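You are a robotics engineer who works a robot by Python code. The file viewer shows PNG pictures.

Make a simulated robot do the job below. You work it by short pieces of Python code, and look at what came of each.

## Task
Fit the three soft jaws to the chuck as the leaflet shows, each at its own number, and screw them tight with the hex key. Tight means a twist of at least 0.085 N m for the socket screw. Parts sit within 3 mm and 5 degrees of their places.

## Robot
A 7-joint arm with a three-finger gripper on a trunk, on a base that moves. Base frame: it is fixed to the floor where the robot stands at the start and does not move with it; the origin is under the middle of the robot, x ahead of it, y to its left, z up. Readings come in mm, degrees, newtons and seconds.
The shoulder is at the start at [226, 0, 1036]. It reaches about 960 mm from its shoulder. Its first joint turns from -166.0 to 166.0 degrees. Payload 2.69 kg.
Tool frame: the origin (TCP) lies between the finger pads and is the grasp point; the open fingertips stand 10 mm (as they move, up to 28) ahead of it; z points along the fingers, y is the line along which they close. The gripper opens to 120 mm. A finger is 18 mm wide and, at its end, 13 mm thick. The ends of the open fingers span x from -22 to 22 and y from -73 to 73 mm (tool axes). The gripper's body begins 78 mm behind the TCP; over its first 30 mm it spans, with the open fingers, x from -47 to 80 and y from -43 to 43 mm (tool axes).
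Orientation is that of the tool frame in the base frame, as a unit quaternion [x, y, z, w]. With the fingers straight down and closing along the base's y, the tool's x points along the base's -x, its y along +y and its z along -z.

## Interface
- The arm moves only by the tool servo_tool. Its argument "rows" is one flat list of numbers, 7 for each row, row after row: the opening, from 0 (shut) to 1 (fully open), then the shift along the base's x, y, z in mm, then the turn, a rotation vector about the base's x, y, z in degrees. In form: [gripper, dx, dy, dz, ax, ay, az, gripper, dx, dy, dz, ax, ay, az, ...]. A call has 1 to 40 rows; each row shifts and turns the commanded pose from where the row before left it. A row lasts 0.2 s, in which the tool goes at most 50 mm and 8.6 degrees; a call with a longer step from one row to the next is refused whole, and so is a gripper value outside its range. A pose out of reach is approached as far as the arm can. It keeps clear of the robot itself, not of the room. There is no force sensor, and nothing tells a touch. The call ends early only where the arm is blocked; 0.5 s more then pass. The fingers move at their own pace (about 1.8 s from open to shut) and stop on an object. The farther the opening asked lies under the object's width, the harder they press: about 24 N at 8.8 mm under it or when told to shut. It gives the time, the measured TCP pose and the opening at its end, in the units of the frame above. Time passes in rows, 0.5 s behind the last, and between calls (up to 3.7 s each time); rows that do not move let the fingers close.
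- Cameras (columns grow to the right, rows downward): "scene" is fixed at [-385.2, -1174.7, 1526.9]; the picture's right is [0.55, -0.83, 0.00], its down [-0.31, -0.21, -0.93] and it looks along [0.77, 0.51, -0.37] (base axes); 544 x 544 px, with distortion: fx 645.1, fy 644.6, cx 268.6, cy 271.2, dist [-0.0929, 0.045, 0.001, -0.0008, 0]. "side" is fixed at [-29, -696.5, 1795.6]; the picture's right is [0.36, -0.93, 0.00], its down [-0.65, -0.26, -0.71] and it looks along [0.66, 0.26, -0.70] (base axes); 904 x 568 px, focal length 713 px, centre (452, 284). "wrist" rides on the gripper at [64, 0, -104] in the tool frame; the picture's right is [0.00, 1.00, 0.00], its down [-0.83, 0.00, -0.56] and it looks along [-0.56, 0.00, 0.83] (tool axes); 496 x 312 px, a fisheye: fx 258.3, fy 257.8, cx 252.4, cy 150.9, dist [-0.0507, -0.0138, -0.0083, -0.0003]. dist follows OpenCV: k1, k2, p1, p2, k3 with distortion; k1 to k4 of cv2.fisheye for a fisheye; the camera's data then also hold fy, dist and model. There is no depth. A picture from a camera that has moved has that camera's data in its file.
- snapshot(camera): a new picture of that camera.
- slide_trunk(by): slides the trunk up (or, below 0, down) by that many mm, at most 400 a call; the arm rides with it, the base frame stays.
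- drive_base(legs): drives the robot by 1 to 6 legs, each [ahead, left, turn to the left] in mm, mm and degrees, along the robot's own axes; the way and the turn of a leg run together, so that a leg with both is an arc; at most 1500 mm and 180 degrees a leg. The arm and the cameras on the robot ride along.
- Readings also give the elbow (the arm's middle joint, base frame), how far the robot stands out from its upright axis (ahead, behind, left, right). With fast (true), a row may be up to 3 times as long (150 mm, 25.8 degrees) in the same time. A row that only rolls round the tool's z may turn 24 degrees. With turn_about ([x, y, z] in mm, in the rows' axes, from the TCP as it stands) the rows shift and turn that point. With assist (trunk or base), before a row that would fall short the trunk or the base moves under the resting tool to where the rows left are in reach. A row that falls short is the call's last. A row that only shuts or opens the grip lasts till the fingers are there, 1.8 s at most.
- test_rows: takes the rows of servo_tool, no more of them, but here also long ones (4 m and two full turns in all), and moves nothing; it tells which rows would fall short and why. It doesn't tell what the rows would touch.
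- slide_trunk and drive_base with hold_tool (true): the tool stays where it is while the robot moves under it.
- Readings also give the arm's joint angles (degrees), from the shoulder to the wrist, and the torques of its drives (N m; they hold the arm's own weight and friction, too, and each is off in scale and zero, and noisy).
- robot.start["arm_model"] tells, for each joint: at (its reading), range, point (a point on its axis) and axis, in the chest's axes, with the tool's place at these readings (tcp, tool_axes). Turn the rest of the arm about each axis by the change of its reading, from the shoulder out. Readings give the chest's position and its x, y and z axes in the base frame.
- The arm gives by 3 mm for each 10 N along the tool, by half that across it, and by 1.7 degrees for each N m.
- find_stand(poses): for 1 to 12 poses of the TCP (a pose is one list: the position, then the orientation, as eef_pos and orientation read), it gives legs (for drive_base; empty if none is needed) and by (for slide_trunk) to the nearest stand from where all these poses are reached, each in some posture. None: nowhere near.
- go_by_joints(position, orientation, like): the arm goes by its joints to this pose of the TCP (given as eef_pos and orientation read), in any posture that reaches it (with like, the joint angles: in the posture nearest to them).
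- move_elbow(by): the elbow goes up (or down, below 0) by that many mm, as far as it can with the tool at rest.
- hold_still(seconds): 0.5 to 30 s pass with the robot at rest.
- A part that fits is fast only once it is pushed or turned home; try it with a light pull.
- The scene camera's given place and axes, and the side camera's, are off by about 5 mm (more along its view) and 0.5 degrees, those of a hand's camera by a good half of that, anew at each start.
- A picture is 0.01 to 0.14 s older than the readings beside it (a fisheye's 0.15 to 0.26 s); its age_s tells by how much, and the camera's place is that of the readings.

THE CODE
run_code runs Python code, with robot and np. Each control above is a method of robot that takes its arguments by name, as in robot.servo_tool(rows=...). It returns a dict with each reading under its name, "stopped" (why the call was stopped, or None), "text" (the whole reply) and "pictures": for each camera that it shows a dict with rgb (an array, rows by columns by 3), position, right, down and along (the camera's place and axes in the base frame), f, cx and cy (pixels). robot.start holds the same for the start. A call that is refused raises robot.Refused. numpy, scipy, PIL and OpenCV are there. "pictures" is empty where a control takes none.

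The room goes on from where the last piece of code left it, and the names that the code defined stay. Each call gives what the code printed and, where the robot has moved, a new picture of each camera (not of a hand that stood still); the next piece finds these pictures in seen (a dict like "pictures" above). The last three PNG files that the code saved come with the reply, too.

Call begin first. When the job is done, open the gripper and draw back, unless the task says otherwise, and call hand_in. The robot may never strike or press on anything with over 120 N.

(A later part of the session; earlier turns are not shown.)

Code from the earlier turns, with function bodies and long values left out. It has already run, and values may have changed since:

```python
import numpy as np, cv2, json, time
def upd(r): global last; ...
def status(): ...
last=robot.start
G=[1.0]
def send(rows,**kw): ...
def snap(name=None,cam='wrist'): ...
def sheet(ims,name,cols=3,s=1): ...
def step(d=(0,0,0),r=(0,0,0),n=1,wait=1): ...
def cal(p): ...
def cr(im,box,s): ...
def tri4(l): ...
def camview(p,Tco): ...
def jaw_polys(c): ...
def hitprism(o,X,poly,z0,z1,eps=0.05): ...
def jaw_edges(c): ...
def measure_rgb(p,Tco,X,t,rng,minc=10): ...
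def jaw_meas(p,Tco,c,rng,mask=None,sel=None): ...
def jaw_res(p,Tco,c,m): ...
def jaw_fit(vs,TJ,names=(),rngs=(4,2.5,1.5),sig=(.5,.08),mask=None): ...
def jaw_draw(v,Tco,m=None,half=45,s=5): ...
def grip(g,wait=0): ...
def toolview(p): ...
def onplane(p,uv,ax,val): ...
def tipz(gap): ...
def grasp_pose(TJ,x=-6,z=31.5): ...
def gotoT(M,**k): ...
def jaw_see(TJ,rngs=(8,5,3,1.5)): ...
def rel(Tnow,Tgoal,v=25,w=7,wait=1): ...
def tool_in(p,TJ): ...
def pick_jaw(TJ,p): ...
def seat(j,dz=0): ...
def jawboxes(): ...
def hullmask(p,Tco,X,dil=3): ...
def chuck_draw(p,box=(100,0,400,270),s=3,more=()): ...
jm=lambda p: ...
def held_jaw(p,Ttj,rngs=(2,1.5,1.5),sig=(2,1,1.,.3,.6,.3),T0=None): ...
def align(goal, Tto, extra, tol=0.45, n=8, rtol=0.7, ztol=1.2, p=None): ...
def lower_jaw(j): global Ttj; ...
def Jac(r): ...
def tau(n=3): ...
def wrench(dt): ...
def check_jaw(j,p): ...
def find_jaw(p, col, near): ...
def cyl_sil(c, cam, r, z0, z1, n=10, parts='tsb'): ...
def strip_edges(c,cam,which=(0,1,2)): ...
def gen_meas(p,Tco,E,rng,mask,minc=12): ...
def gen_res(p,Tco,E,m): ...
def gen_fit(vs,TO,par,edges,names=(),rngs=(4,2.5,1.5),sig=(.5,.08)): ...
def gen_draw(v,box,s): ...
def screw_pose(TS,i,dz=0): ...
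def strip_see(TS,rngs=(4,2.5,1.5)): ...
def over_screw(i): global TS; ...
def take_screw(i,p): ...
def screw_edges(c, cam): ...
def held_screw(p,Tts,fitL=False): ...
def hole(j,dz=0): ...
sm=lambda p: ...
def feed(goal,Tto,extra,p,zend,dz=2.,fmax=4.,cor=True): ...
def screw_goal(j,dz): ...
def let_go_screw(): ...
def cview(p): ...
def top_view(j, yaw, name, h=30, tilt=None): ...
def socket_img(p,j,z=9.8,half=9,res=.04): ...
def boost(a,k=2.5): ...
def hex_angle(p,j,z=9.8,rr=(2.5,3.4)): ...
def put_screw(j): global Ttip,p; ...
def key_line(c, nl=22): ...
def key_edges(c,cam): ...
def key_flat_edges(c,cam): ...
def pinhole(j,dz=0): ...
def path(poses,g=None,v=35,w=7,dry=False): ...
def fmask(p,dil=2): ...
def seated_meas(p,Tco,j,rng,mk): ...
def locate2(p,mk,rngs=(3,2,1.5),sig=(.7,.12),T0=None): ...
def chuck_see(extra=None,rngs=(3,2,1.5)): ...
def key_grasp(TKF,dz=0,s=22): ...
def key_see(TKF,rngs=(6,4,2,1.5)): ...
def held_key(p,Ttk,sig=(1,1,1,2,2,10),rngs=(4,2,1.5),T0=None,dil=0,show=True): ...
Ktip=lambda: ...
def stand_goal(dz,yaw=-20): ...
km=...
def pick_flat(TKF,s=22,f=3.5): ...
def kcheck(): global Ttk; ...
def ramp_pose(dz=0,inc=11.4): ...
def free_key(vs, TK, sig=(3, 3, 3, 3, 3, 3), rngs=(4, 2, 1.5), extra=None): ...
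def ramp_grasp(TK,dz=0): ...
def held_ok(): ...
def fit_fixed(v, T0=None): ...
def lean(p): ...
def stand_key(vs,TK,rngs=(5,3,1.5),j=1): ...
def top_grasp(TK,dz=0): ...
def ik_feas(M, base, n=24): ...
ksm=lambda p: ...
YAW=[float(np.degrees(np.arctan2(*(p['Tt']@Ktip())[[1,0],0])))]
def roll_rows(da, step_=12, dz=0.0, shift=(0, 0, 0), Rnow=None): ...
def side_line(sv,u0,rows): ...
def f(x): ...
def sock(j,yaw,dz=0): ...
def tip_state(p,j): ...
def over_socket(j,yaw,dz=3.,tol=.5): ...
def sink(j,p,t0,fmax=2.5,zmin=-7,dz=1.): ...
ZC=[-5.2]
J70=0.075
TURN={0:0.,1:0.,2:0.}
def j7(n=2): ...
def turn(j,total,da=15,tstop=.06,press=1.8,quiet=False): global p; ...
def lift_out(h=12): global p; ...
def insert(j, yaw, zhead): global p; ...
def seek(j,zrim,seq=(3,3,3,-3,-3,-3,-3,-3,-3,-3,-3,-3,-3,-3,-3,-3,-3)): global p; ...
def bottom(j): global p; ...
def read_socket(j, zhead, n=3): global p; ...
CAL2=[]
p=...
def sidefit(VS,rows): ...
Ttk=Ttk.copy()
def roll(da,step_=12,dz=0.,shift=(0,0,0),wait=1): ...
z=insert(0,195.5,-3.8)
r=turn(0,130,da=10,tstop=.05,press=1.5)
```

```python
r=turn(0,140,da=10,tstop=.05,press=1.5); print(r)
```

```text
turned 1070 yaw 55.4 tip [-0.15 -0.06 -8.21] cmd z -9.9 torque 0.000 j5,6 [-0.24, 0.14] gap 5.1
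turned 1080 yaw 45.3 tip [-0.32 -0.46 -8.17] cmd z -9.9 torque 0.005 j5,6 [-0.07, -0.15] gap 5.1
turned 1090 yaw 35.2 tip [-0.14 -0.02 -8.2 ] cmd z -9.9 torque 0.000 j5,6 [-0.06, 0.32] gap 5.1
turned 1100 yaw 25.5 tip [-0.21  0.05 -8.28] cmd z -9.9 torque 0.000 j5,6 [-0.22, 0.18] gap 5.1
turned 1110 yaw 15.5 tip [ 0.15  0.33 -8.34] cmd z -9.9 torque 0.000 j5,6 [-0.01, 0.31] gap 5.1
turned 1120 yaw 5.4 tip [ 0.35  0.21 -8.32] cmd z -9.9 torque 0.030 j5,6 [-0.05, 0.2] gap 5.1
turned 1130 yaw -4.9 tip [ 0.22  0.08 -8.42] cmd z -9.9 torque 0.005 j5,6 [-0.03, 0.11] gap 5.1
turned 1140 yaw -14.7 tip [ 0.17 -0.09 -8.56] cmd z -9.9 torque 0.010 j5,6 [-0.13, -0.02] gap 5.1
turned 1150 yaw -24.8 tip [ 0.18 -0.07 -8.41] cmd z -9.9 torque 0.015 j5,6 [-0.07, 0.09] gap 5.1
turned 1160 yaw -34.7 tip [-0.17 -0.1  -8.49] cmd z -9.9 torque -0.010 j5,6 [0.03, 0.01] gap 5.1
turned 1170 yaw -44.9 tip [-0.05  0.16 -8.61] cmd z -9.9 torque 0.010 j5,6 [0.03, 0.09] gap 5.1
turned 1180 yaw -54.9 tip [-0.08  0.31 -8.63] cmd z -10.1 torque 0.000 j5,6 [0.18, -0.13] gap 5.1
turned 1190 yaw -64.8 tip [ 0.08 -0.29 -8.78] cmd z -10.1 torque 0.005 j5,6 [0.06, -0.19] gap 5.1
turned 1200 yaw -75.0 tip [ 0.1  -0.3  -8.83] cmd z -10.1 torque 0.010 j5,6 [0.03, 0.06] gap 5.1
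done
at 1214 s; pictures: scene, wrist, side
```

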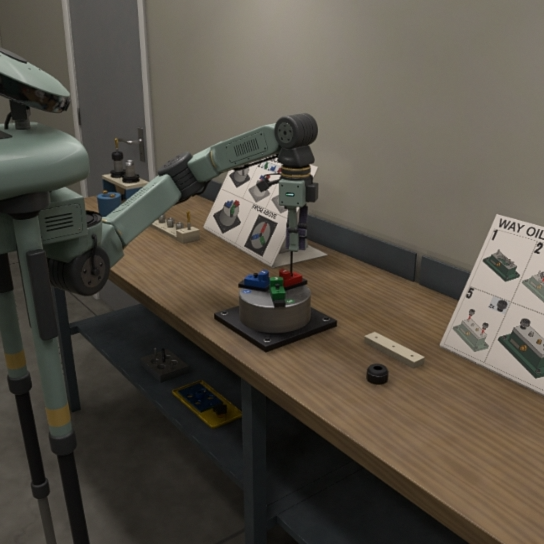

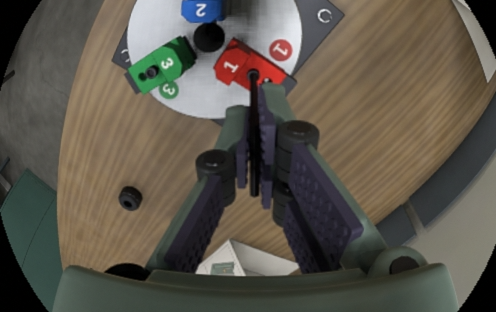

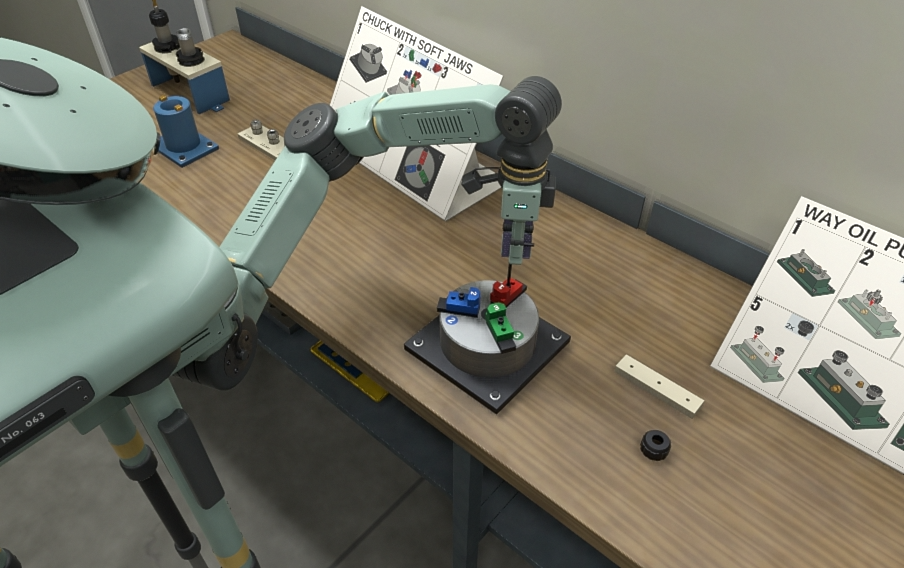

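```python
lift_out(24); print(tip_state(p,0))
out,ims=read_socket(0,-5.3); print(out)
p=chuck_see(km); held_key(p,Ttk)
sv=snap(cam='side'); sc=snap(cam='scene')
sheet(ims,'a.png',cols=3)
sheet([cr(sv,(435,265,545,355),8)],'b.png',cols=1)
sheet([cr(sc,(235,255,315,315),10)],'c.png',cols=1)
```

```text
(array([ 0.32, -0.1 , 13.04]), -73.33050541399464, array([0.25, 0.01]))
[[(16.5, 0.57), (18.0, 0.8), (22.1, 0.86)], [(23.2, 1.04), (27.8, 1.51), (26.9, 1.25)], [(19.5, 1.17), (19.7, 1.58), (18.3, 1.9)]]
key: corner [ 4.9  -0.34 -4.42] tip [ 7.43 -0.12 88.04] short end [-28.29   0.11  -3.51] 45 0.15
at 1229 s; pictures: scene, wrist, side, a.png, b.png, c.png
```

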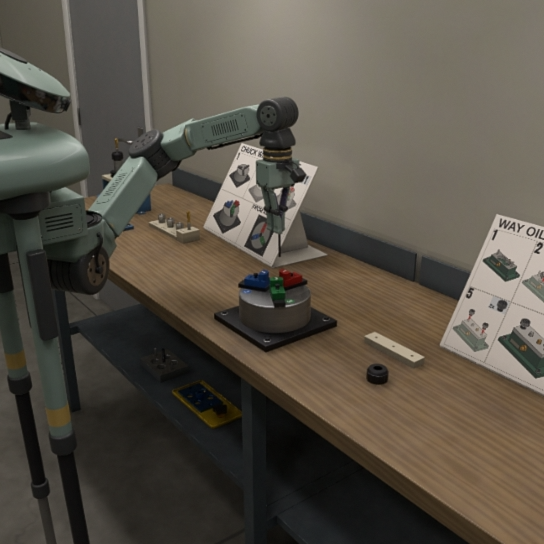

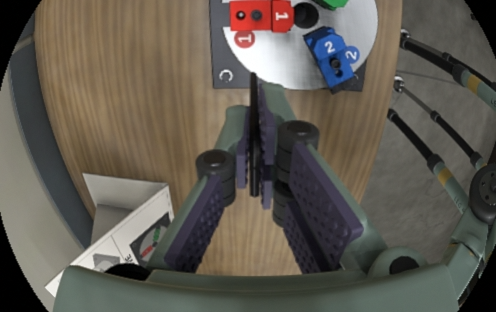

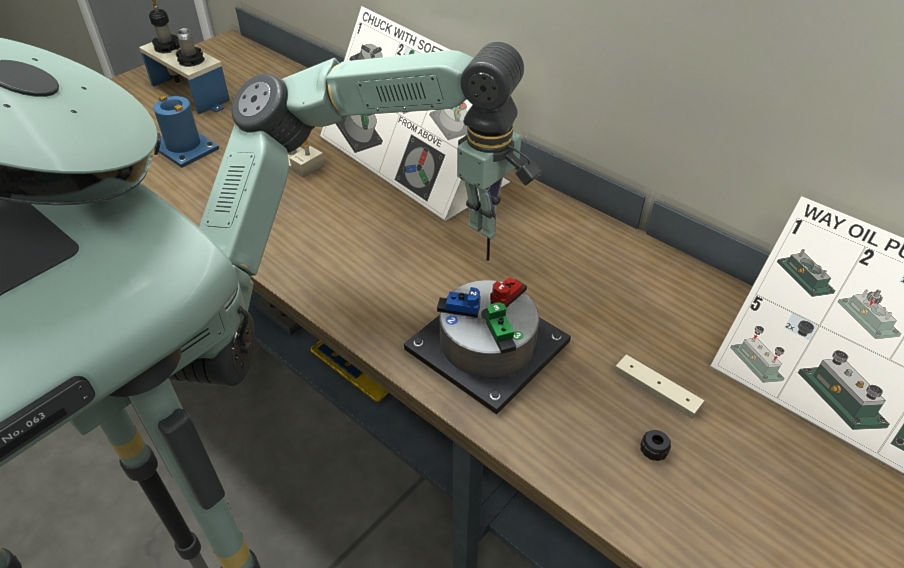

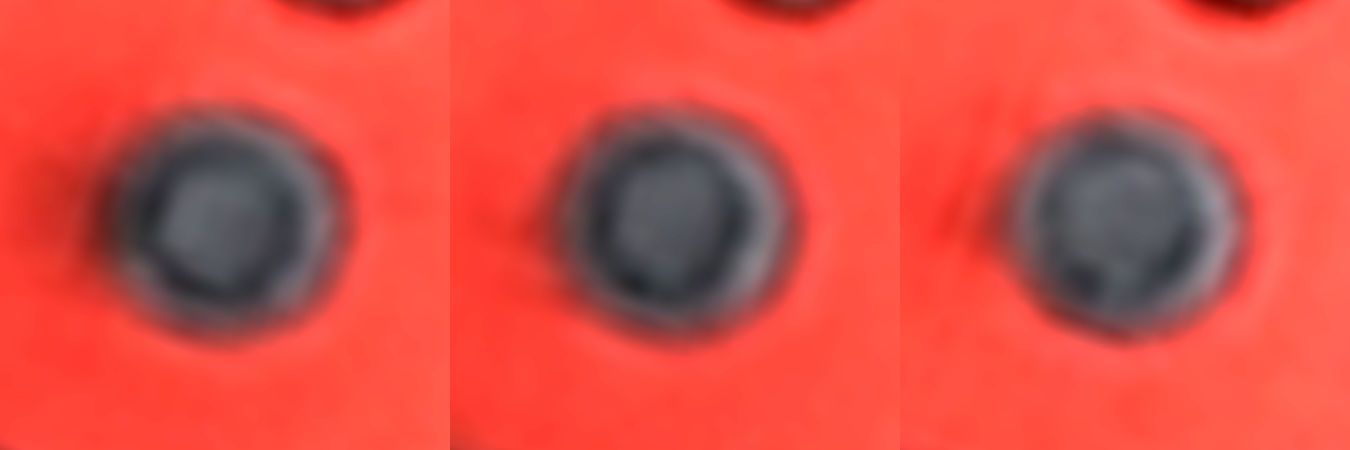

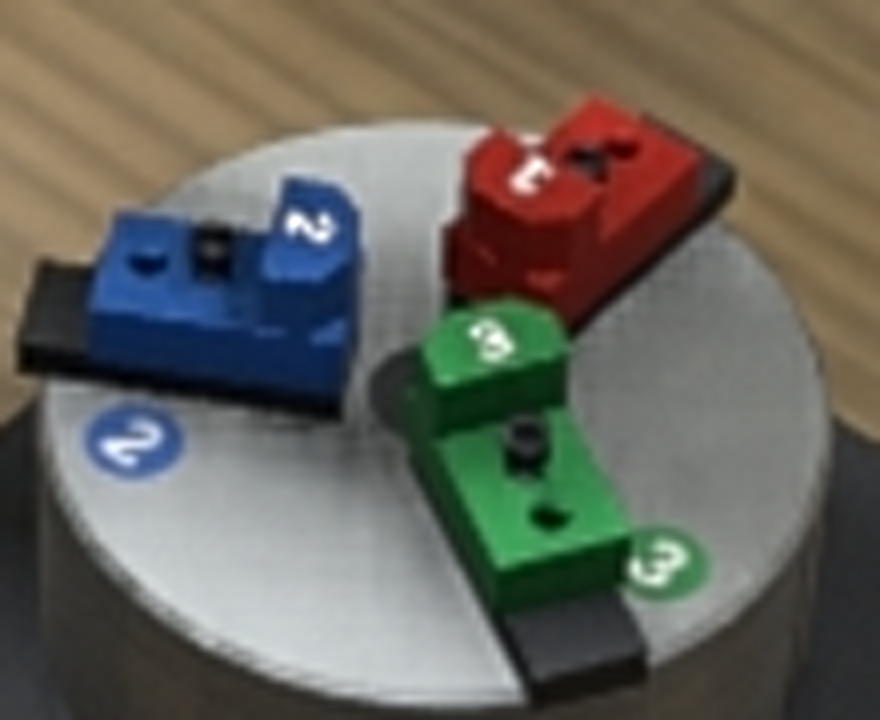

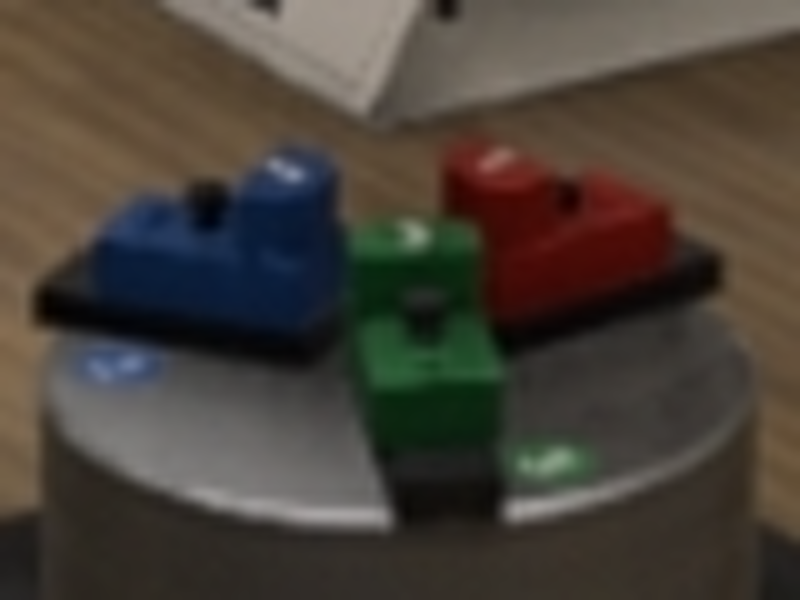

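```python
z=insert(0,230,-5.3)
if z<-7.8:
    r=turn(0,160,da=8,tstop=.045,press=1.5); print(r)
```

```text
e [-1.15  0.44  5.24 -0.2   0.12  0.21] (142, 202, 0.187)
  e [-0.27  0.22  0.16 -0.18  0.08  0.2 ] (144, 206, 0.216)
insert (z,F): [(-3.7, 0.1), (-5.3, 0.1), (-6.4, 0.2), (-6.4, 0.4), (-7.5, -0.3), (-8.6, -0.3), (-8.7, 2.8)] tip [-0.22 -0.11 -8.71] F [ 0.53 -0.42  2.76]
turned 1208 yaw -137.8 tip [-0.14 -0.18 -8.77] cmd z -10.2 torque -0.005 j5,6 [0.05, -0.17] gap 5.1
turned 1216 yaw -146.2 tip [-0.52 -0.43 -8.82] cmd z -10.2 torque 0.005 j5,6 [-0.09, -0.13] gap 5.1
turned 1224 yaw -154.2 tip [-0.85 -0.64 -9.  ] cmd z -10.2 torque 0.020 j5,6 [-0.04, -0.2] gap 5.1
turned 1232 yaw -161.7 tip [-0.55 -0.17 -9.  ] cmd z -10.5 torque -0.005 j5,6 [0.09, 0.02] gap 5.1
turned 1240 yaw -169.7 tip [-0.42 -0.16 -9.07] cmd z -10.5 torque 0.005 j5,6 [-0.05, -0.25] gap 5.1
turned 1248 yaw -177.8 tip [-0.14 -0.07 -9.19] cmd z -10.5 torque 0.015 j5,6 [-0.08, -0.07] gap 5.1
turned 1256 yaw 174.4 tip [-0.33 -0.07 -9.35] cmd z -10.5 torque 0.000 j5,6 [-0.06, -0.16] gap 5.1
turned 1264 yaw 166.0 tip [-0.31  0.35 -9.24] cmd z -10.9 torque -0.015 j5,6 [-0.13, 0.03] gap 5.1
turned 1272 yaw 158.3 tip [-0.52  0.39 -9.4 ] cmd z -10.9 torque -0.010 j5,6 [-0.28, 0.05] gap 5.1
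turned 1280 yaw 150.0 tip [-0.07  0.27 -9.46] cmd z -10.9 torque 0.000 j5,6 [-0.15, -0.01] gap 5.1
turned 1288 yaw 142.0 tip [-0.33  0.15 -9.65] cmd z -10.9 torque 0.005 j5,6 [-0.18, -0.16] gap 5.1
turned 1296 yaw 134.0 tip [-0.28  0.72 -9.84] cmd z -11.2 torque 0.005 j5,6 [0.06, -0.02] gap 5.1
turned 1304 yaw 126.3 tip [-0.26  0.74 -9.75] cmd z -11.2 torque -0.005 j5,6 [-0.14, 0.03] gap 5.1
turned 1312 yaw 118.1 tip [-0.04  0.29 -9.77] cmd z -11.2 torque 0.005 j5,6 [-0.17, -0.1] gap 5.1
turned 1320 yaw 110.1 tip [ 0.41 -0.18 -9.9 ] cmd z -11.2 torque -0.015 j5,6 [0.05, -0.01] gap 5.1
turned 1328 yaw 102.2 tip [ 0.24  0.03 -9.87] cmd z -11.2 torque -0.010 j5,6 [0.03, 0.08] gap 5.1
turned 1336 yaw 94.2 tip [ 0.17  0.18 -9.88] cmd z -11.2 torque 0.000 j5,6 [-0.11, -0.18] gap 5.1
turned 1344 yaw 86.1 tip [ 0.46  0.77 -9.85] cmd z -11.2 torque 0.005 j5,6 [-0.01, 0.12] gap 5.1
turned 1352 yaw 78.1 tip [ 0.38  0.   -9.82] cmd z -11.2 torque 0.000 j5,6 [0.0, -0.3] gap 5.1
turned 1360 yaw 70.2 tip [ 0.54 -0.16 -9.79] cmd z -11.2 torque -0.015 j5,6 [0.18, -0.13] gap 5.1
done
at 1298 s; pictures: scene, wrist, side
```

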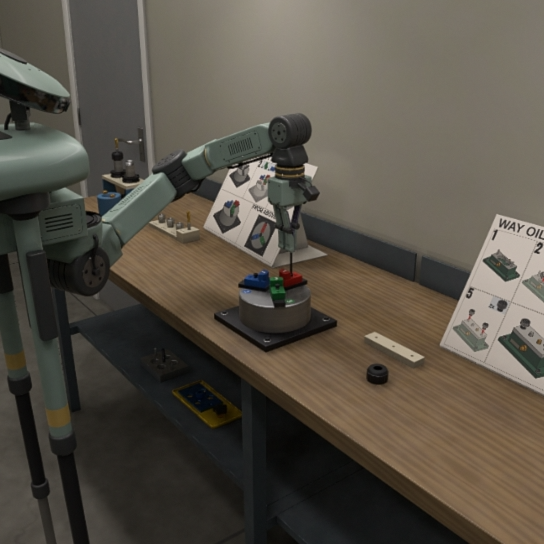

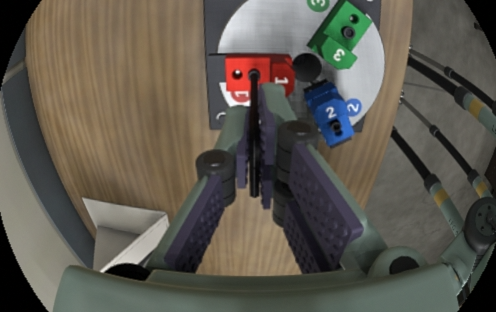

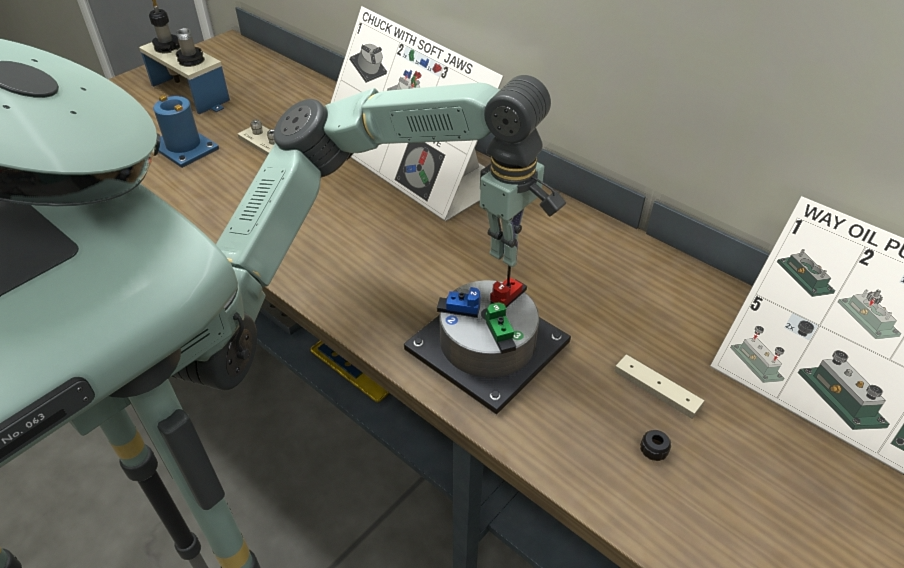

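```python
r=turn(0,144,da=8,tstop=.045,press=1.5); print(r)
```

```text
turned 1368 yaw 62.1 tip [ 0.41 -0.28 -9.74] cmd z -11.2 torque 0.005 j5,6 [-0.02, -0.06] gap 5.1
turned 1376 yaw 54.2 tip [ 0.12 -0.55 -9.63] cmd z -11.2 torque 0.015 j5,6 [-0.1, -0.27] gap 5.1
turned 1384 yaw 45.9 tip [ 0.04 -0.04 -9.61] cmd z -11.2 torque 0.000 j5,6 [0.02, 0.12] gap 5.1
turned 1392 yaw 37.9 tip [ 0.02  0.12 -9.69] cmd z -11.2 torque 0.005 j5,6 [-0.12, 0.09] gap 5.1
turned 1400 yaw 30.1 tip [ 0.28 -0.23 -9.66] cmd z -11.2 torque -0.015 j5,6 [-0.02, -0.14] gap 5.1
turned 1408 yaw 22.1 tip [ 0.62  0.16 -9.81] cmd z -11.2 torque 0.020 j5,6 [-0.1, 0.1] gap 5.1
turned 1416 yaw 14.0 tip [ 0.45  0.3  -9.85] cmd z -11.2 torque 0.035 j5,6 [-0.36, 0.26] gap 5.1
turned 1424 yaw 6.1 tip [ 0.06 -0.46 -9.84] cmd z -11.2 torque 0.025 j5,6 [-0.16, -0.13] gap 5.1
turned 1432 yaw -1.9 tip [-0.16 -0.58 -9.75] cmd z -11.2 torque 0.060 j5,6 [0.13, -0.23] gap 5.1
torque
at 1320 s; pictures: scene, wrist, side
```

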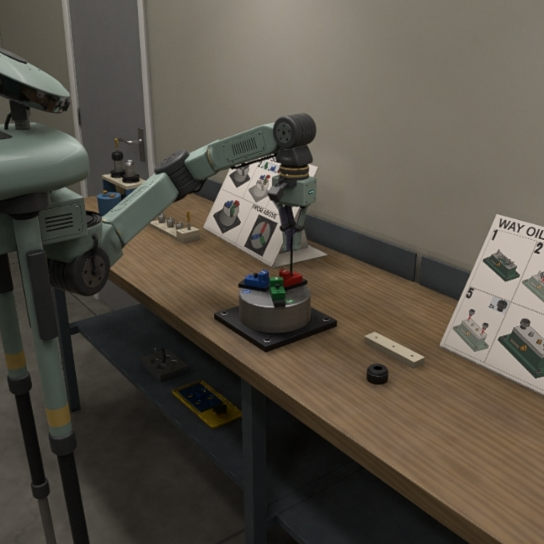

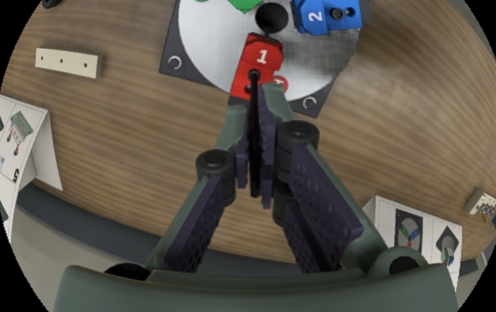

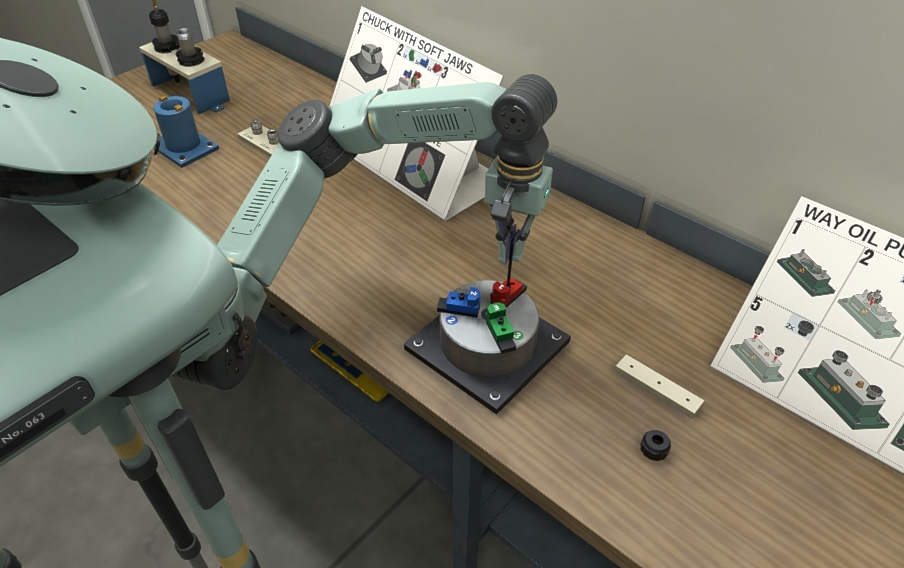

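```python
def snug(j,target=.13,da=4,nmax=14,n=5):
    global p
    for i in range(nmax):
        d,y,tl=tip_state(p,j)
        if last['joint angles'][6]+da>168: print('wrist at its end'); return 'end'
        sh=np.r_[-.4*d[:2],0] if np.hypot(d[0],d[1])>.6 else np.zeros(3)
        if not roll(-da,7.6,0,sh): return 'stopped'
        TURN[j]+=da; p=chuck_see(km,(2.5,1.5)); ts=np.array([upd(robot.hold_still(seconds=.5))['joint torques'] for _ in range(n)]); tq=ts[:,6].mean()-J70; d,y,tl=tip_state(p,j)
        print('turned %4.0f yaw %.1f'%(TURN[j],y),'tip',d,'torque %.3f'%tq,(ts[:,6]-J70).round(2).tolist(),'j5,6',ts[:,4:6].mean(0).round(2),'gap',last['finger_gap'])
        if tq>target: return 'tight'
        if last['finger_gap']>6.3 or last['finger_gap']<4: return 'gap'
    return 'more'
print(j7(6)); print(snug(0,.10,4,8))
```

```text
0.043333333333333335
turned 1436 yaw -5.8 tip [-0.2  -0.58 -9.84] torque 0.049 [0.06, 0.08, 0.04, 0.04, 0.04] j5,6 [ 0.06 -0.21] gap 5.1
turned 1440 yaw -9.7 tip [-0.25 -0.6  -9.82] torque 0.067 [0.08, 0.04, 0.08, 0.06, 0.08] j5,6 [-0.17  0.01] gap 5.1
turned 1444 yaw -13.5 tip [-0.31 -0.58 -9.84] torque 0.097 [0.1, 0.12, 0.08, 0.1, 0.08] j5,6 [0.16 0.12] gap 5.1
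turned 1448 yaw -17.9 tip [-0.25 -0.36 -9.88] torque 0.111 [0.08, 0.12, 0.12, 0.12, 0.12] j5,6 [0.35 0.52] gap 5.1
tight
at 1338 s; pictures: scene, wrist, side
```

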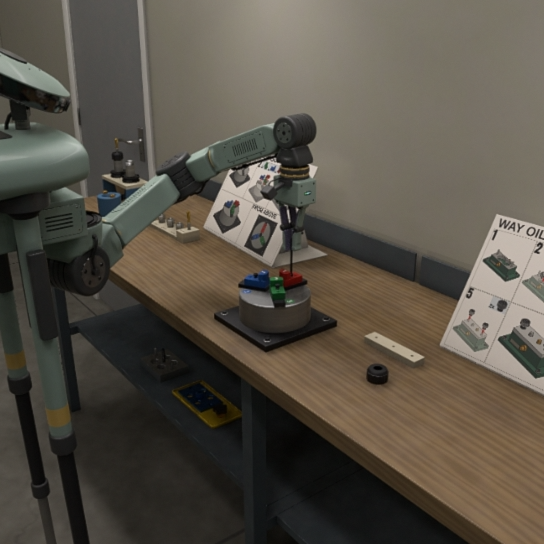

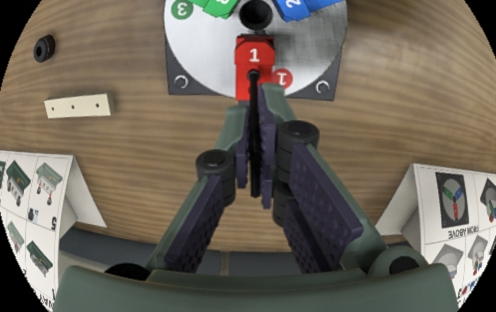

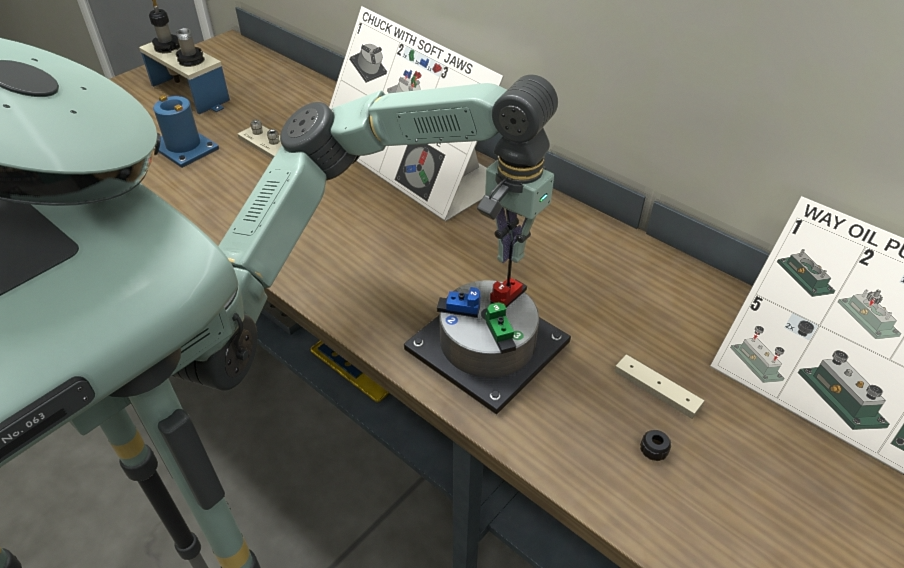

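```python
print(snug(0,.145,4,6,n=6))
```

```text
turned 1452 yaw -21.7 tip [-0.22 -0.54 -9.86] torque 0.108 [0.15, 0.1, 0.1, 0.12, 0.08, 0.1] j5,6 [0.47 0.41] gap 5.1
turned 1456 yaw -25.9 tip [-0.16 -0.46 -9.82] torque 0.133 [0.12, 0.16, 0.12, 0.16, 0.12, 0.12] j5,6 [0.61 0.55] gap 5.1
turned 1460 yaw -29.6 tip [-0.08 -0.38 -9.91] torque 0.135 [0.16, 0.1, 0.16, 0.15, 0.1, 0.14] j5,6 [0.24 0.6 ] gap 5.1
turned 1464 yaw -33.6 tip [-0.11 -0.4  -9.89] torque 0.117 [0.14, 0.1, 0.12, 0.12, 0.12, 0.12] j5,6 [0.75 0.34] gap 5.1
turned 1468 yaw -37.5 tip [-0.01 -0.29 -9.87] torque 0.147 [0.16, 0.18, 0.12, 0.12, 0.15, 0.16] j5,6 [0.57 0.54] gap 5.1
tight
at 1358 s; pictures: scene, wrist, side
```

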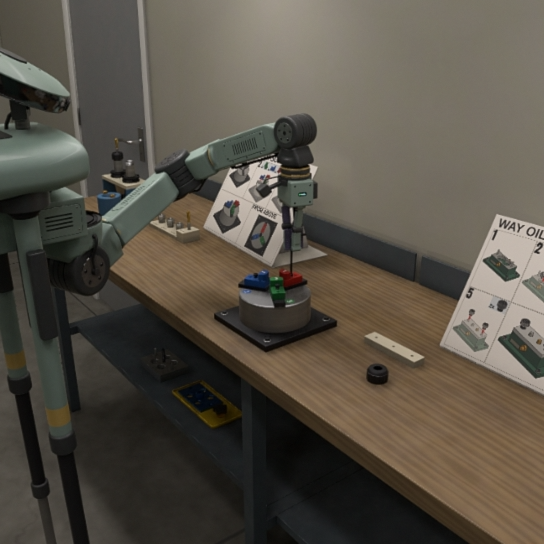

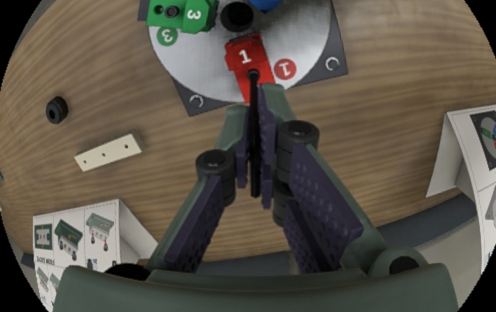

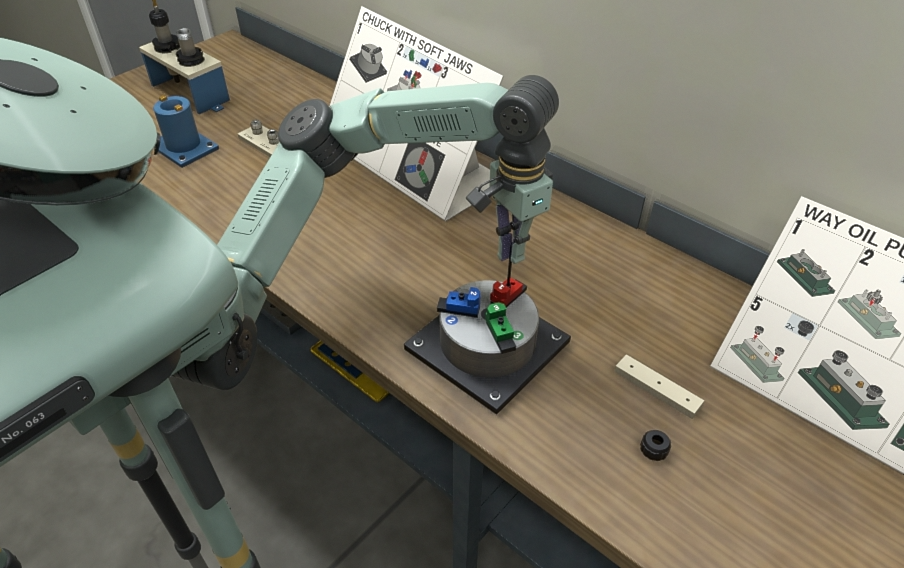

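```python
tl_=tau(12); Jl=np.array(last['joint angles']); print(tl_)
w=snap(); sheet([cr(w,(222,50,284,210),5),cr(CAL2[4],(222,50,284,210),5)],'a.png',cols=2)
```

```text
[-2.64 14.82 -6.79 -3.07  0.55  0.5   0.23]
at 1365 s; pictures: scene, wrist, side, a.png
```

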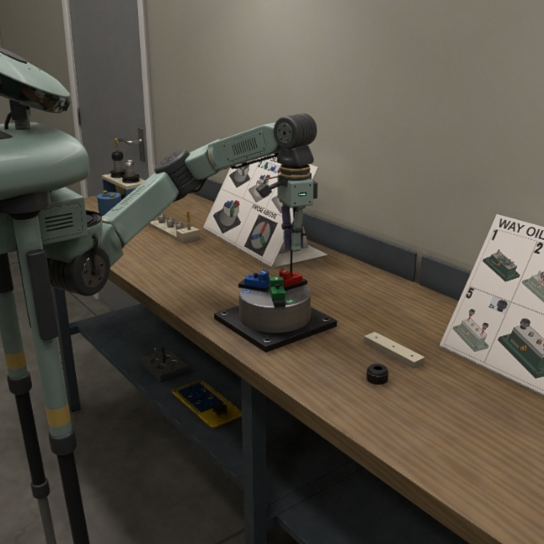

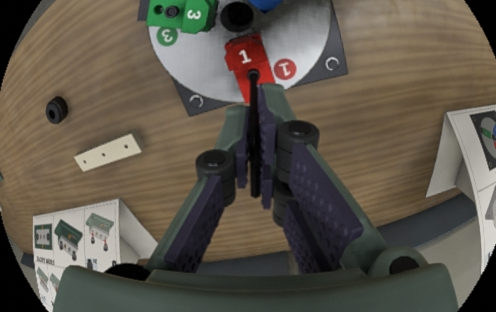

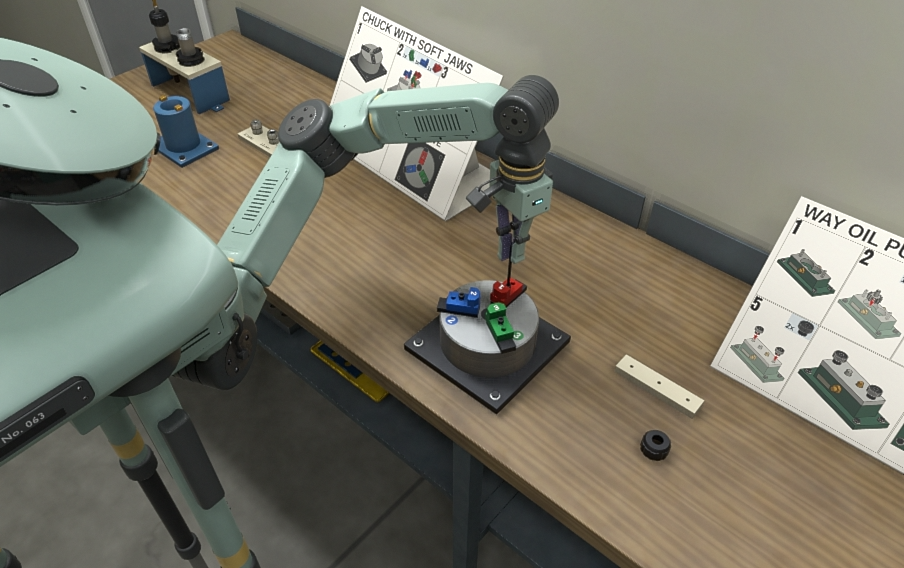

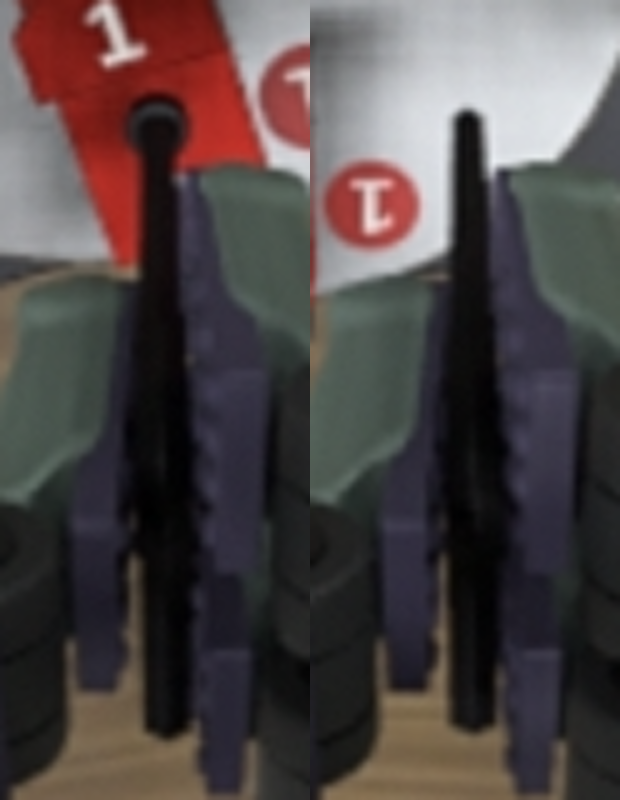

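```python
def twist(t,p,t0=np.array([-1.27,0,0,0,-.05,-.09,J70])):
    J=Jac(last); r=(p['Tt'][:3,:3]@Ktip()[:3,3])/1000.
    A=np.stack([-(J@np.r_[e,np.cross(r,e)]) for e in np.eye(3)[:2]]+[-J[:,5]],1)  # Fx,Fy,Mz on the key's tip
    i=[0,4,5,6]; W=1/np.array([.15,.04,.04,.005])
    x,res,_,_=np.linalg.lstsq(A[i]*W[:,None],(t-t0)[i]*W,rcond=None)
    return x,(A[i]@x-(t-t0)[i])
np.set_printoptions(precision=3,suppress=True)
print(twist(tl_,p)); print(tl_)
```

```text
(array([-2.432, -1.547,  0.132]), array([ 0.177,  0.012,  0.014, -0.   ]))
[-2.642 14.822 -6.79  -3.068  0.553  0.502  0.229]
at 1365 s; pictures: none, as the robot has not moved
```

```python
for i in range(4):
    roll(2); t=tau(4); p=chuck_see(km,(2.5,1.5)); x,_=twist(t,p); print(x,tip_state(p,0))
    if x[2]<.02: break
step((0,0,2)); step((0,0,5),n=4); p=chuck_see(km); print(tip_state(p,0)); t0_=tau(8); print(t0_); print(twist(tl_,p,t0_))
step((0,0,20),n=3); p=chuck_see(km); print(tip_state(p,0))
out,ims=read_socket(0,-6.3); print(out); sheet(ims,'a.png',cols=3)
p=chuck_see(km); held_key(p,Ttk)
```

```text
[-2.448 -0.704  0.041] (array([ 0.723, -0.126, -9.97 ]), -36.092137253550945, array([-0.029,  0.184]))
[-0.744 -0.652  0.007] (array([ 0.628, -0.13 , -9.899]), -34.181975277471395, array([0.037, 0.278]))
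(array([ 1.882,  0.616, -5.345]), -34.11170046547116, array([-0.045,  0.186]))
[-1.305 15.661 -8.208 -3.177 -0.011 -0.074  0.08 ]
(array([-2.288, -1.539,  0.128]), array([ 0.19 ,  0.014,  0.015, -0.   ]))
(array([ 1.853,  1.364, 14.539]), -34.09426230644717, array([-0.079,  0.204]))
[[(59.9, 1.53), (59.3, 2.72), (0.1, 2.61)], [(56.7, 1.28), (55.5, 2.05), (57.4, 1.91)], [(1.0, 1.93), (0.4, 2.54), (1.8, 2.49)]]
key: corner [ 4.186 -0.191 -4.596] tip [ 7.698 -0.221 87.833] short end [-28.991   0.037  -3.335] 44 0.14
at 1390 s; pictures: scene, wrist, side, a.png
```

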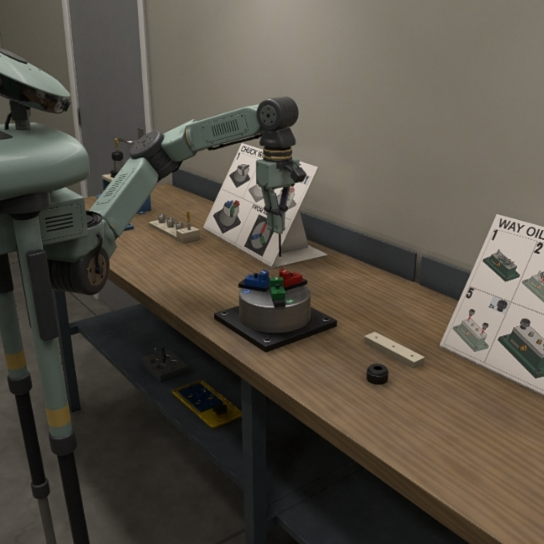

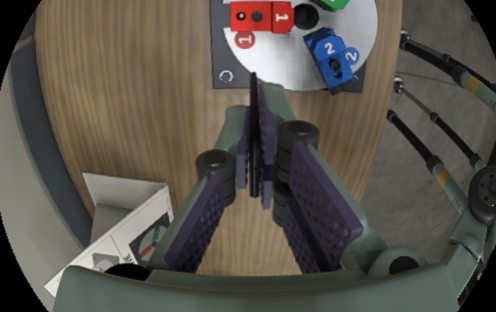

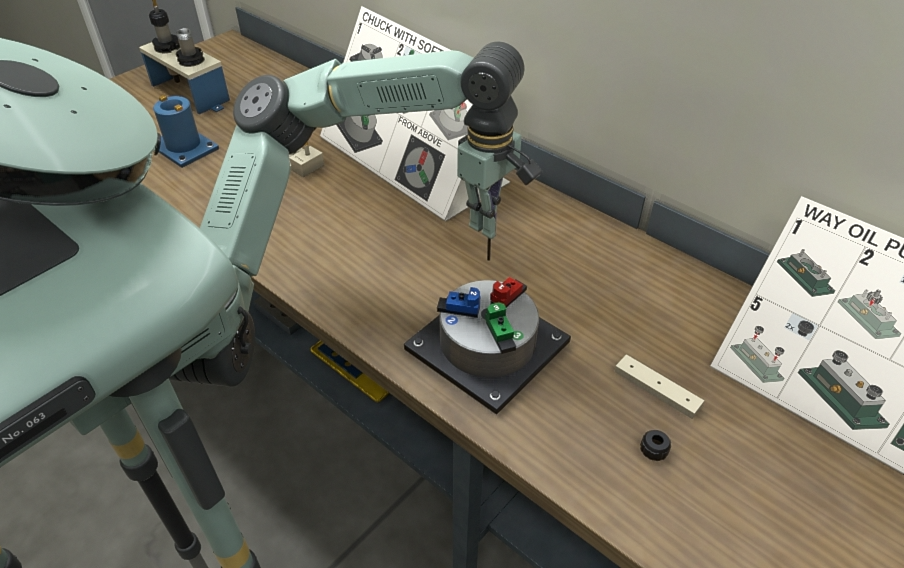

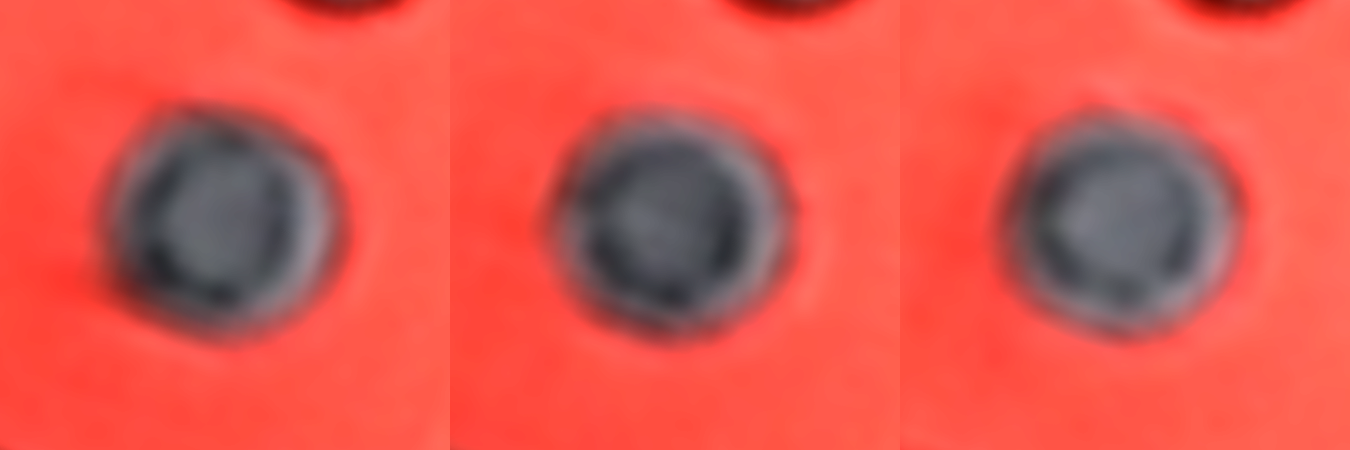

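```python
Ttk[:3,3]=[8.5,-0.4,-4.6]
np.set_printoptions(precision=2,suppress=True)
out,ims=read_socket(1,0); print(out); sheet(ims,'a.png',cols=3); status()
a=np.degrees(np.angle(sum(s*np.exp(6j*np.radians(v)) for o in out for v,s in o)))/6%60; print(a, YAW, last['joint angles'][6]+YAW[0])
```

```text
[[(35.7, 1.34), (33.1, 1.48), (34.6, 1.25)], [(38.9, 0.97), (42.3, 0.65), (4.4, 0.55)], [(33.4, 1.38), (30.4, 2.1), (30.4, 2.18)]]
t 1401.3 pos [664.9, -433.8, 1102.1] q [0.996, 0.084, 0.001, 0.0] gap 5.1 
 J [-33.2, 119.6, 59.5, 110.7, 50.6, 103.7, -120.3] tau [-1.34, 10.73, -6.92, -5.32, 0.02, -0.09, 0.08] elbow [759.1, -98.6, 1230.5] base [243.2, -64.3, -19.8]
33.49417713974508 [189.8] 69.50000000000001
at 1401 s; pictures: scene, wrist, side, a.png
```

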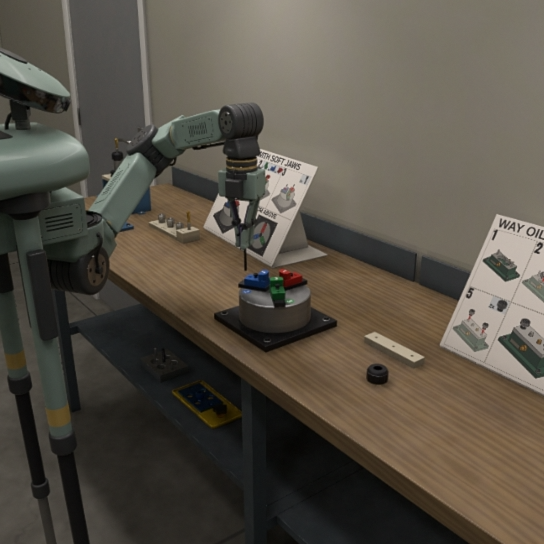

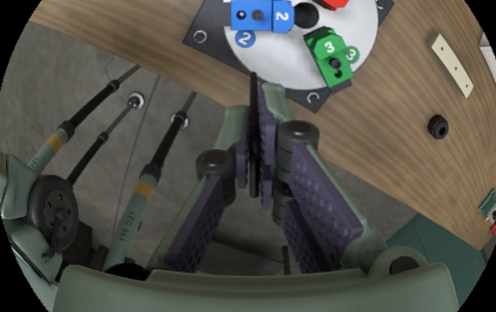

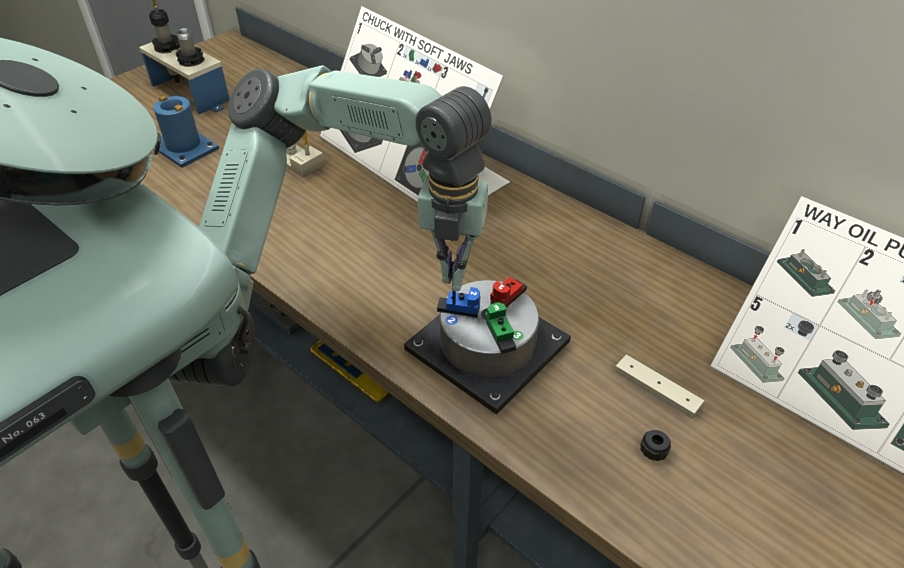

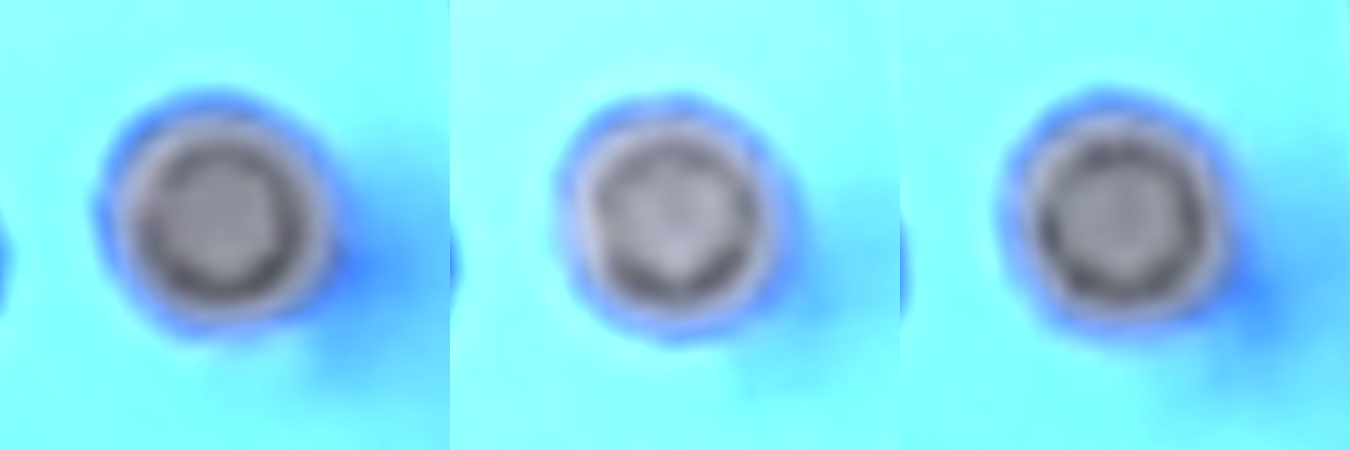

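```python
T0=[np.array([-1.3,0,0,0,-.02,-.08,J70])]
def turn2(j,total,da=20,tstop=.05,press=1.5,n=2,quiet=True,jmax=166):
    global p
    done=0; log=[]; F=np.zeros(2); res='done'
    while done<total-1e-6:
        d,y,tl=tip_state(p,j); a=min(da,total-done,jmax-last['joint angles'][6])
        if a<2: res='end'; break
        dz=float(np.clip(d[2]-press-ZC[0],-.6,.6)); dz=dz if abs(dz)>.25 else 0.
        sh=np.r_[np.clip(.45*F,-.8,.8),0] if np.hypot(*F)>.6 else np.zeros(3)
        if not roll(-a,7.6,dz,sh): res='stopped'; break
        ZC[0]+=dz; done+=a; TURN[j]+=a; p=chuck_see(km,(2.5,1.5)); t=tau(n); x,_=twist(t,p,T0[0]); F=x[:2]; d,y,tl=tip_state(p,j)
        log.append((TURN[j],d[2],x[2],np.hypot(d[0],d[1]),np.hypot(*F)))
        if not quiet or abs(x[2])>.035: print('turned %4.0f yaw %.1f'%(TURN[j],y),'tip',d,'F',F,'twist %.3f'%x[2],'j7 %.3f'%(t[6]-J70),'gap',last['finger_gap'])
        if abs(x[2])>tstop: res='torque'; break
        if last['finger_gap']>6.2 or last['finger_gap']<4 or np.hypot(*F)>5: res='odd'; break
    if quiet and log:
        L=np.array(log); print('turned %.0f'%TURN[j],'z',L[:,1].round(1).tolist(),'twist',(L[:,2]*1000).round().astype(int).tolist(),'max off %.1f'%L[:,3].max(),'F',L[:,4].round(1).tolist())
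    return res
print(TURN)
z=insert(1,184.5,0)
if z<-2.5: print(turn2(1,300)); status()
```

```text
{0: 1468.0, 1: 0.0, 2: 0.0}
  e [ 0.18  0.12  6.01  0.1  -0.09  0.17] (131, 199, 0.212)
  e [-0.08  0.99 -0.95  0.09 -0.11  0.18] (131, 215, 0.21)
  e [ 0.39  0.13 -0.03  0.1  -0.09  0.16] (130, 212, 0.202)
insert (z,F): [(1.8, -0.2), (0.7, 0.0), (-0.3, 0.2), (-1.4, 0.1), (-2.4, 0.3), (-3.2, -0.2), (-4.3, -0.4), (-4.8, -0.1), (-5.9, 0.2), (-5.9, 2.7)] tip [-0.66  0.2  -5.94] F [ 0.43 -0.51  2.68]
turned 279 z [-6.0, -6.2, -6.3, -5.9, -6.0, -6.0, -6.2, -6.3, -6.3, -6.2, -6.8, -7.1, -7.1, -7.2, -7.2] twist [7, -4, -6, -5, 11, -3, -4, 5, 8, 6, 5, 13, 9, 19, -22] max off 1.1 F [0.6, 0.1, 1.1, 0.6, 1.2, 0.4, 0.5, 0.0, 0.2, 1.2, 0.1, 0.2, 0.1, 0.7, 0.4]
end
t 1464.5 pos [717.2, -435.1, 1074.7] q [0.737, 0.675, -0.001, 0.002] gap 5.1 
 J [-29.3, 106.8, 58.8, 108.6, 62.3, 112.2, 165.6] tau [-1.09, 12.9, -6.73, -3.15, -0.09, -0.2, 0.05] elbow [797.0, -115.2, 1157.4] base [243.2, -64.3, -19.8]
at 1465 s; pictures: scene, wrist, side
```

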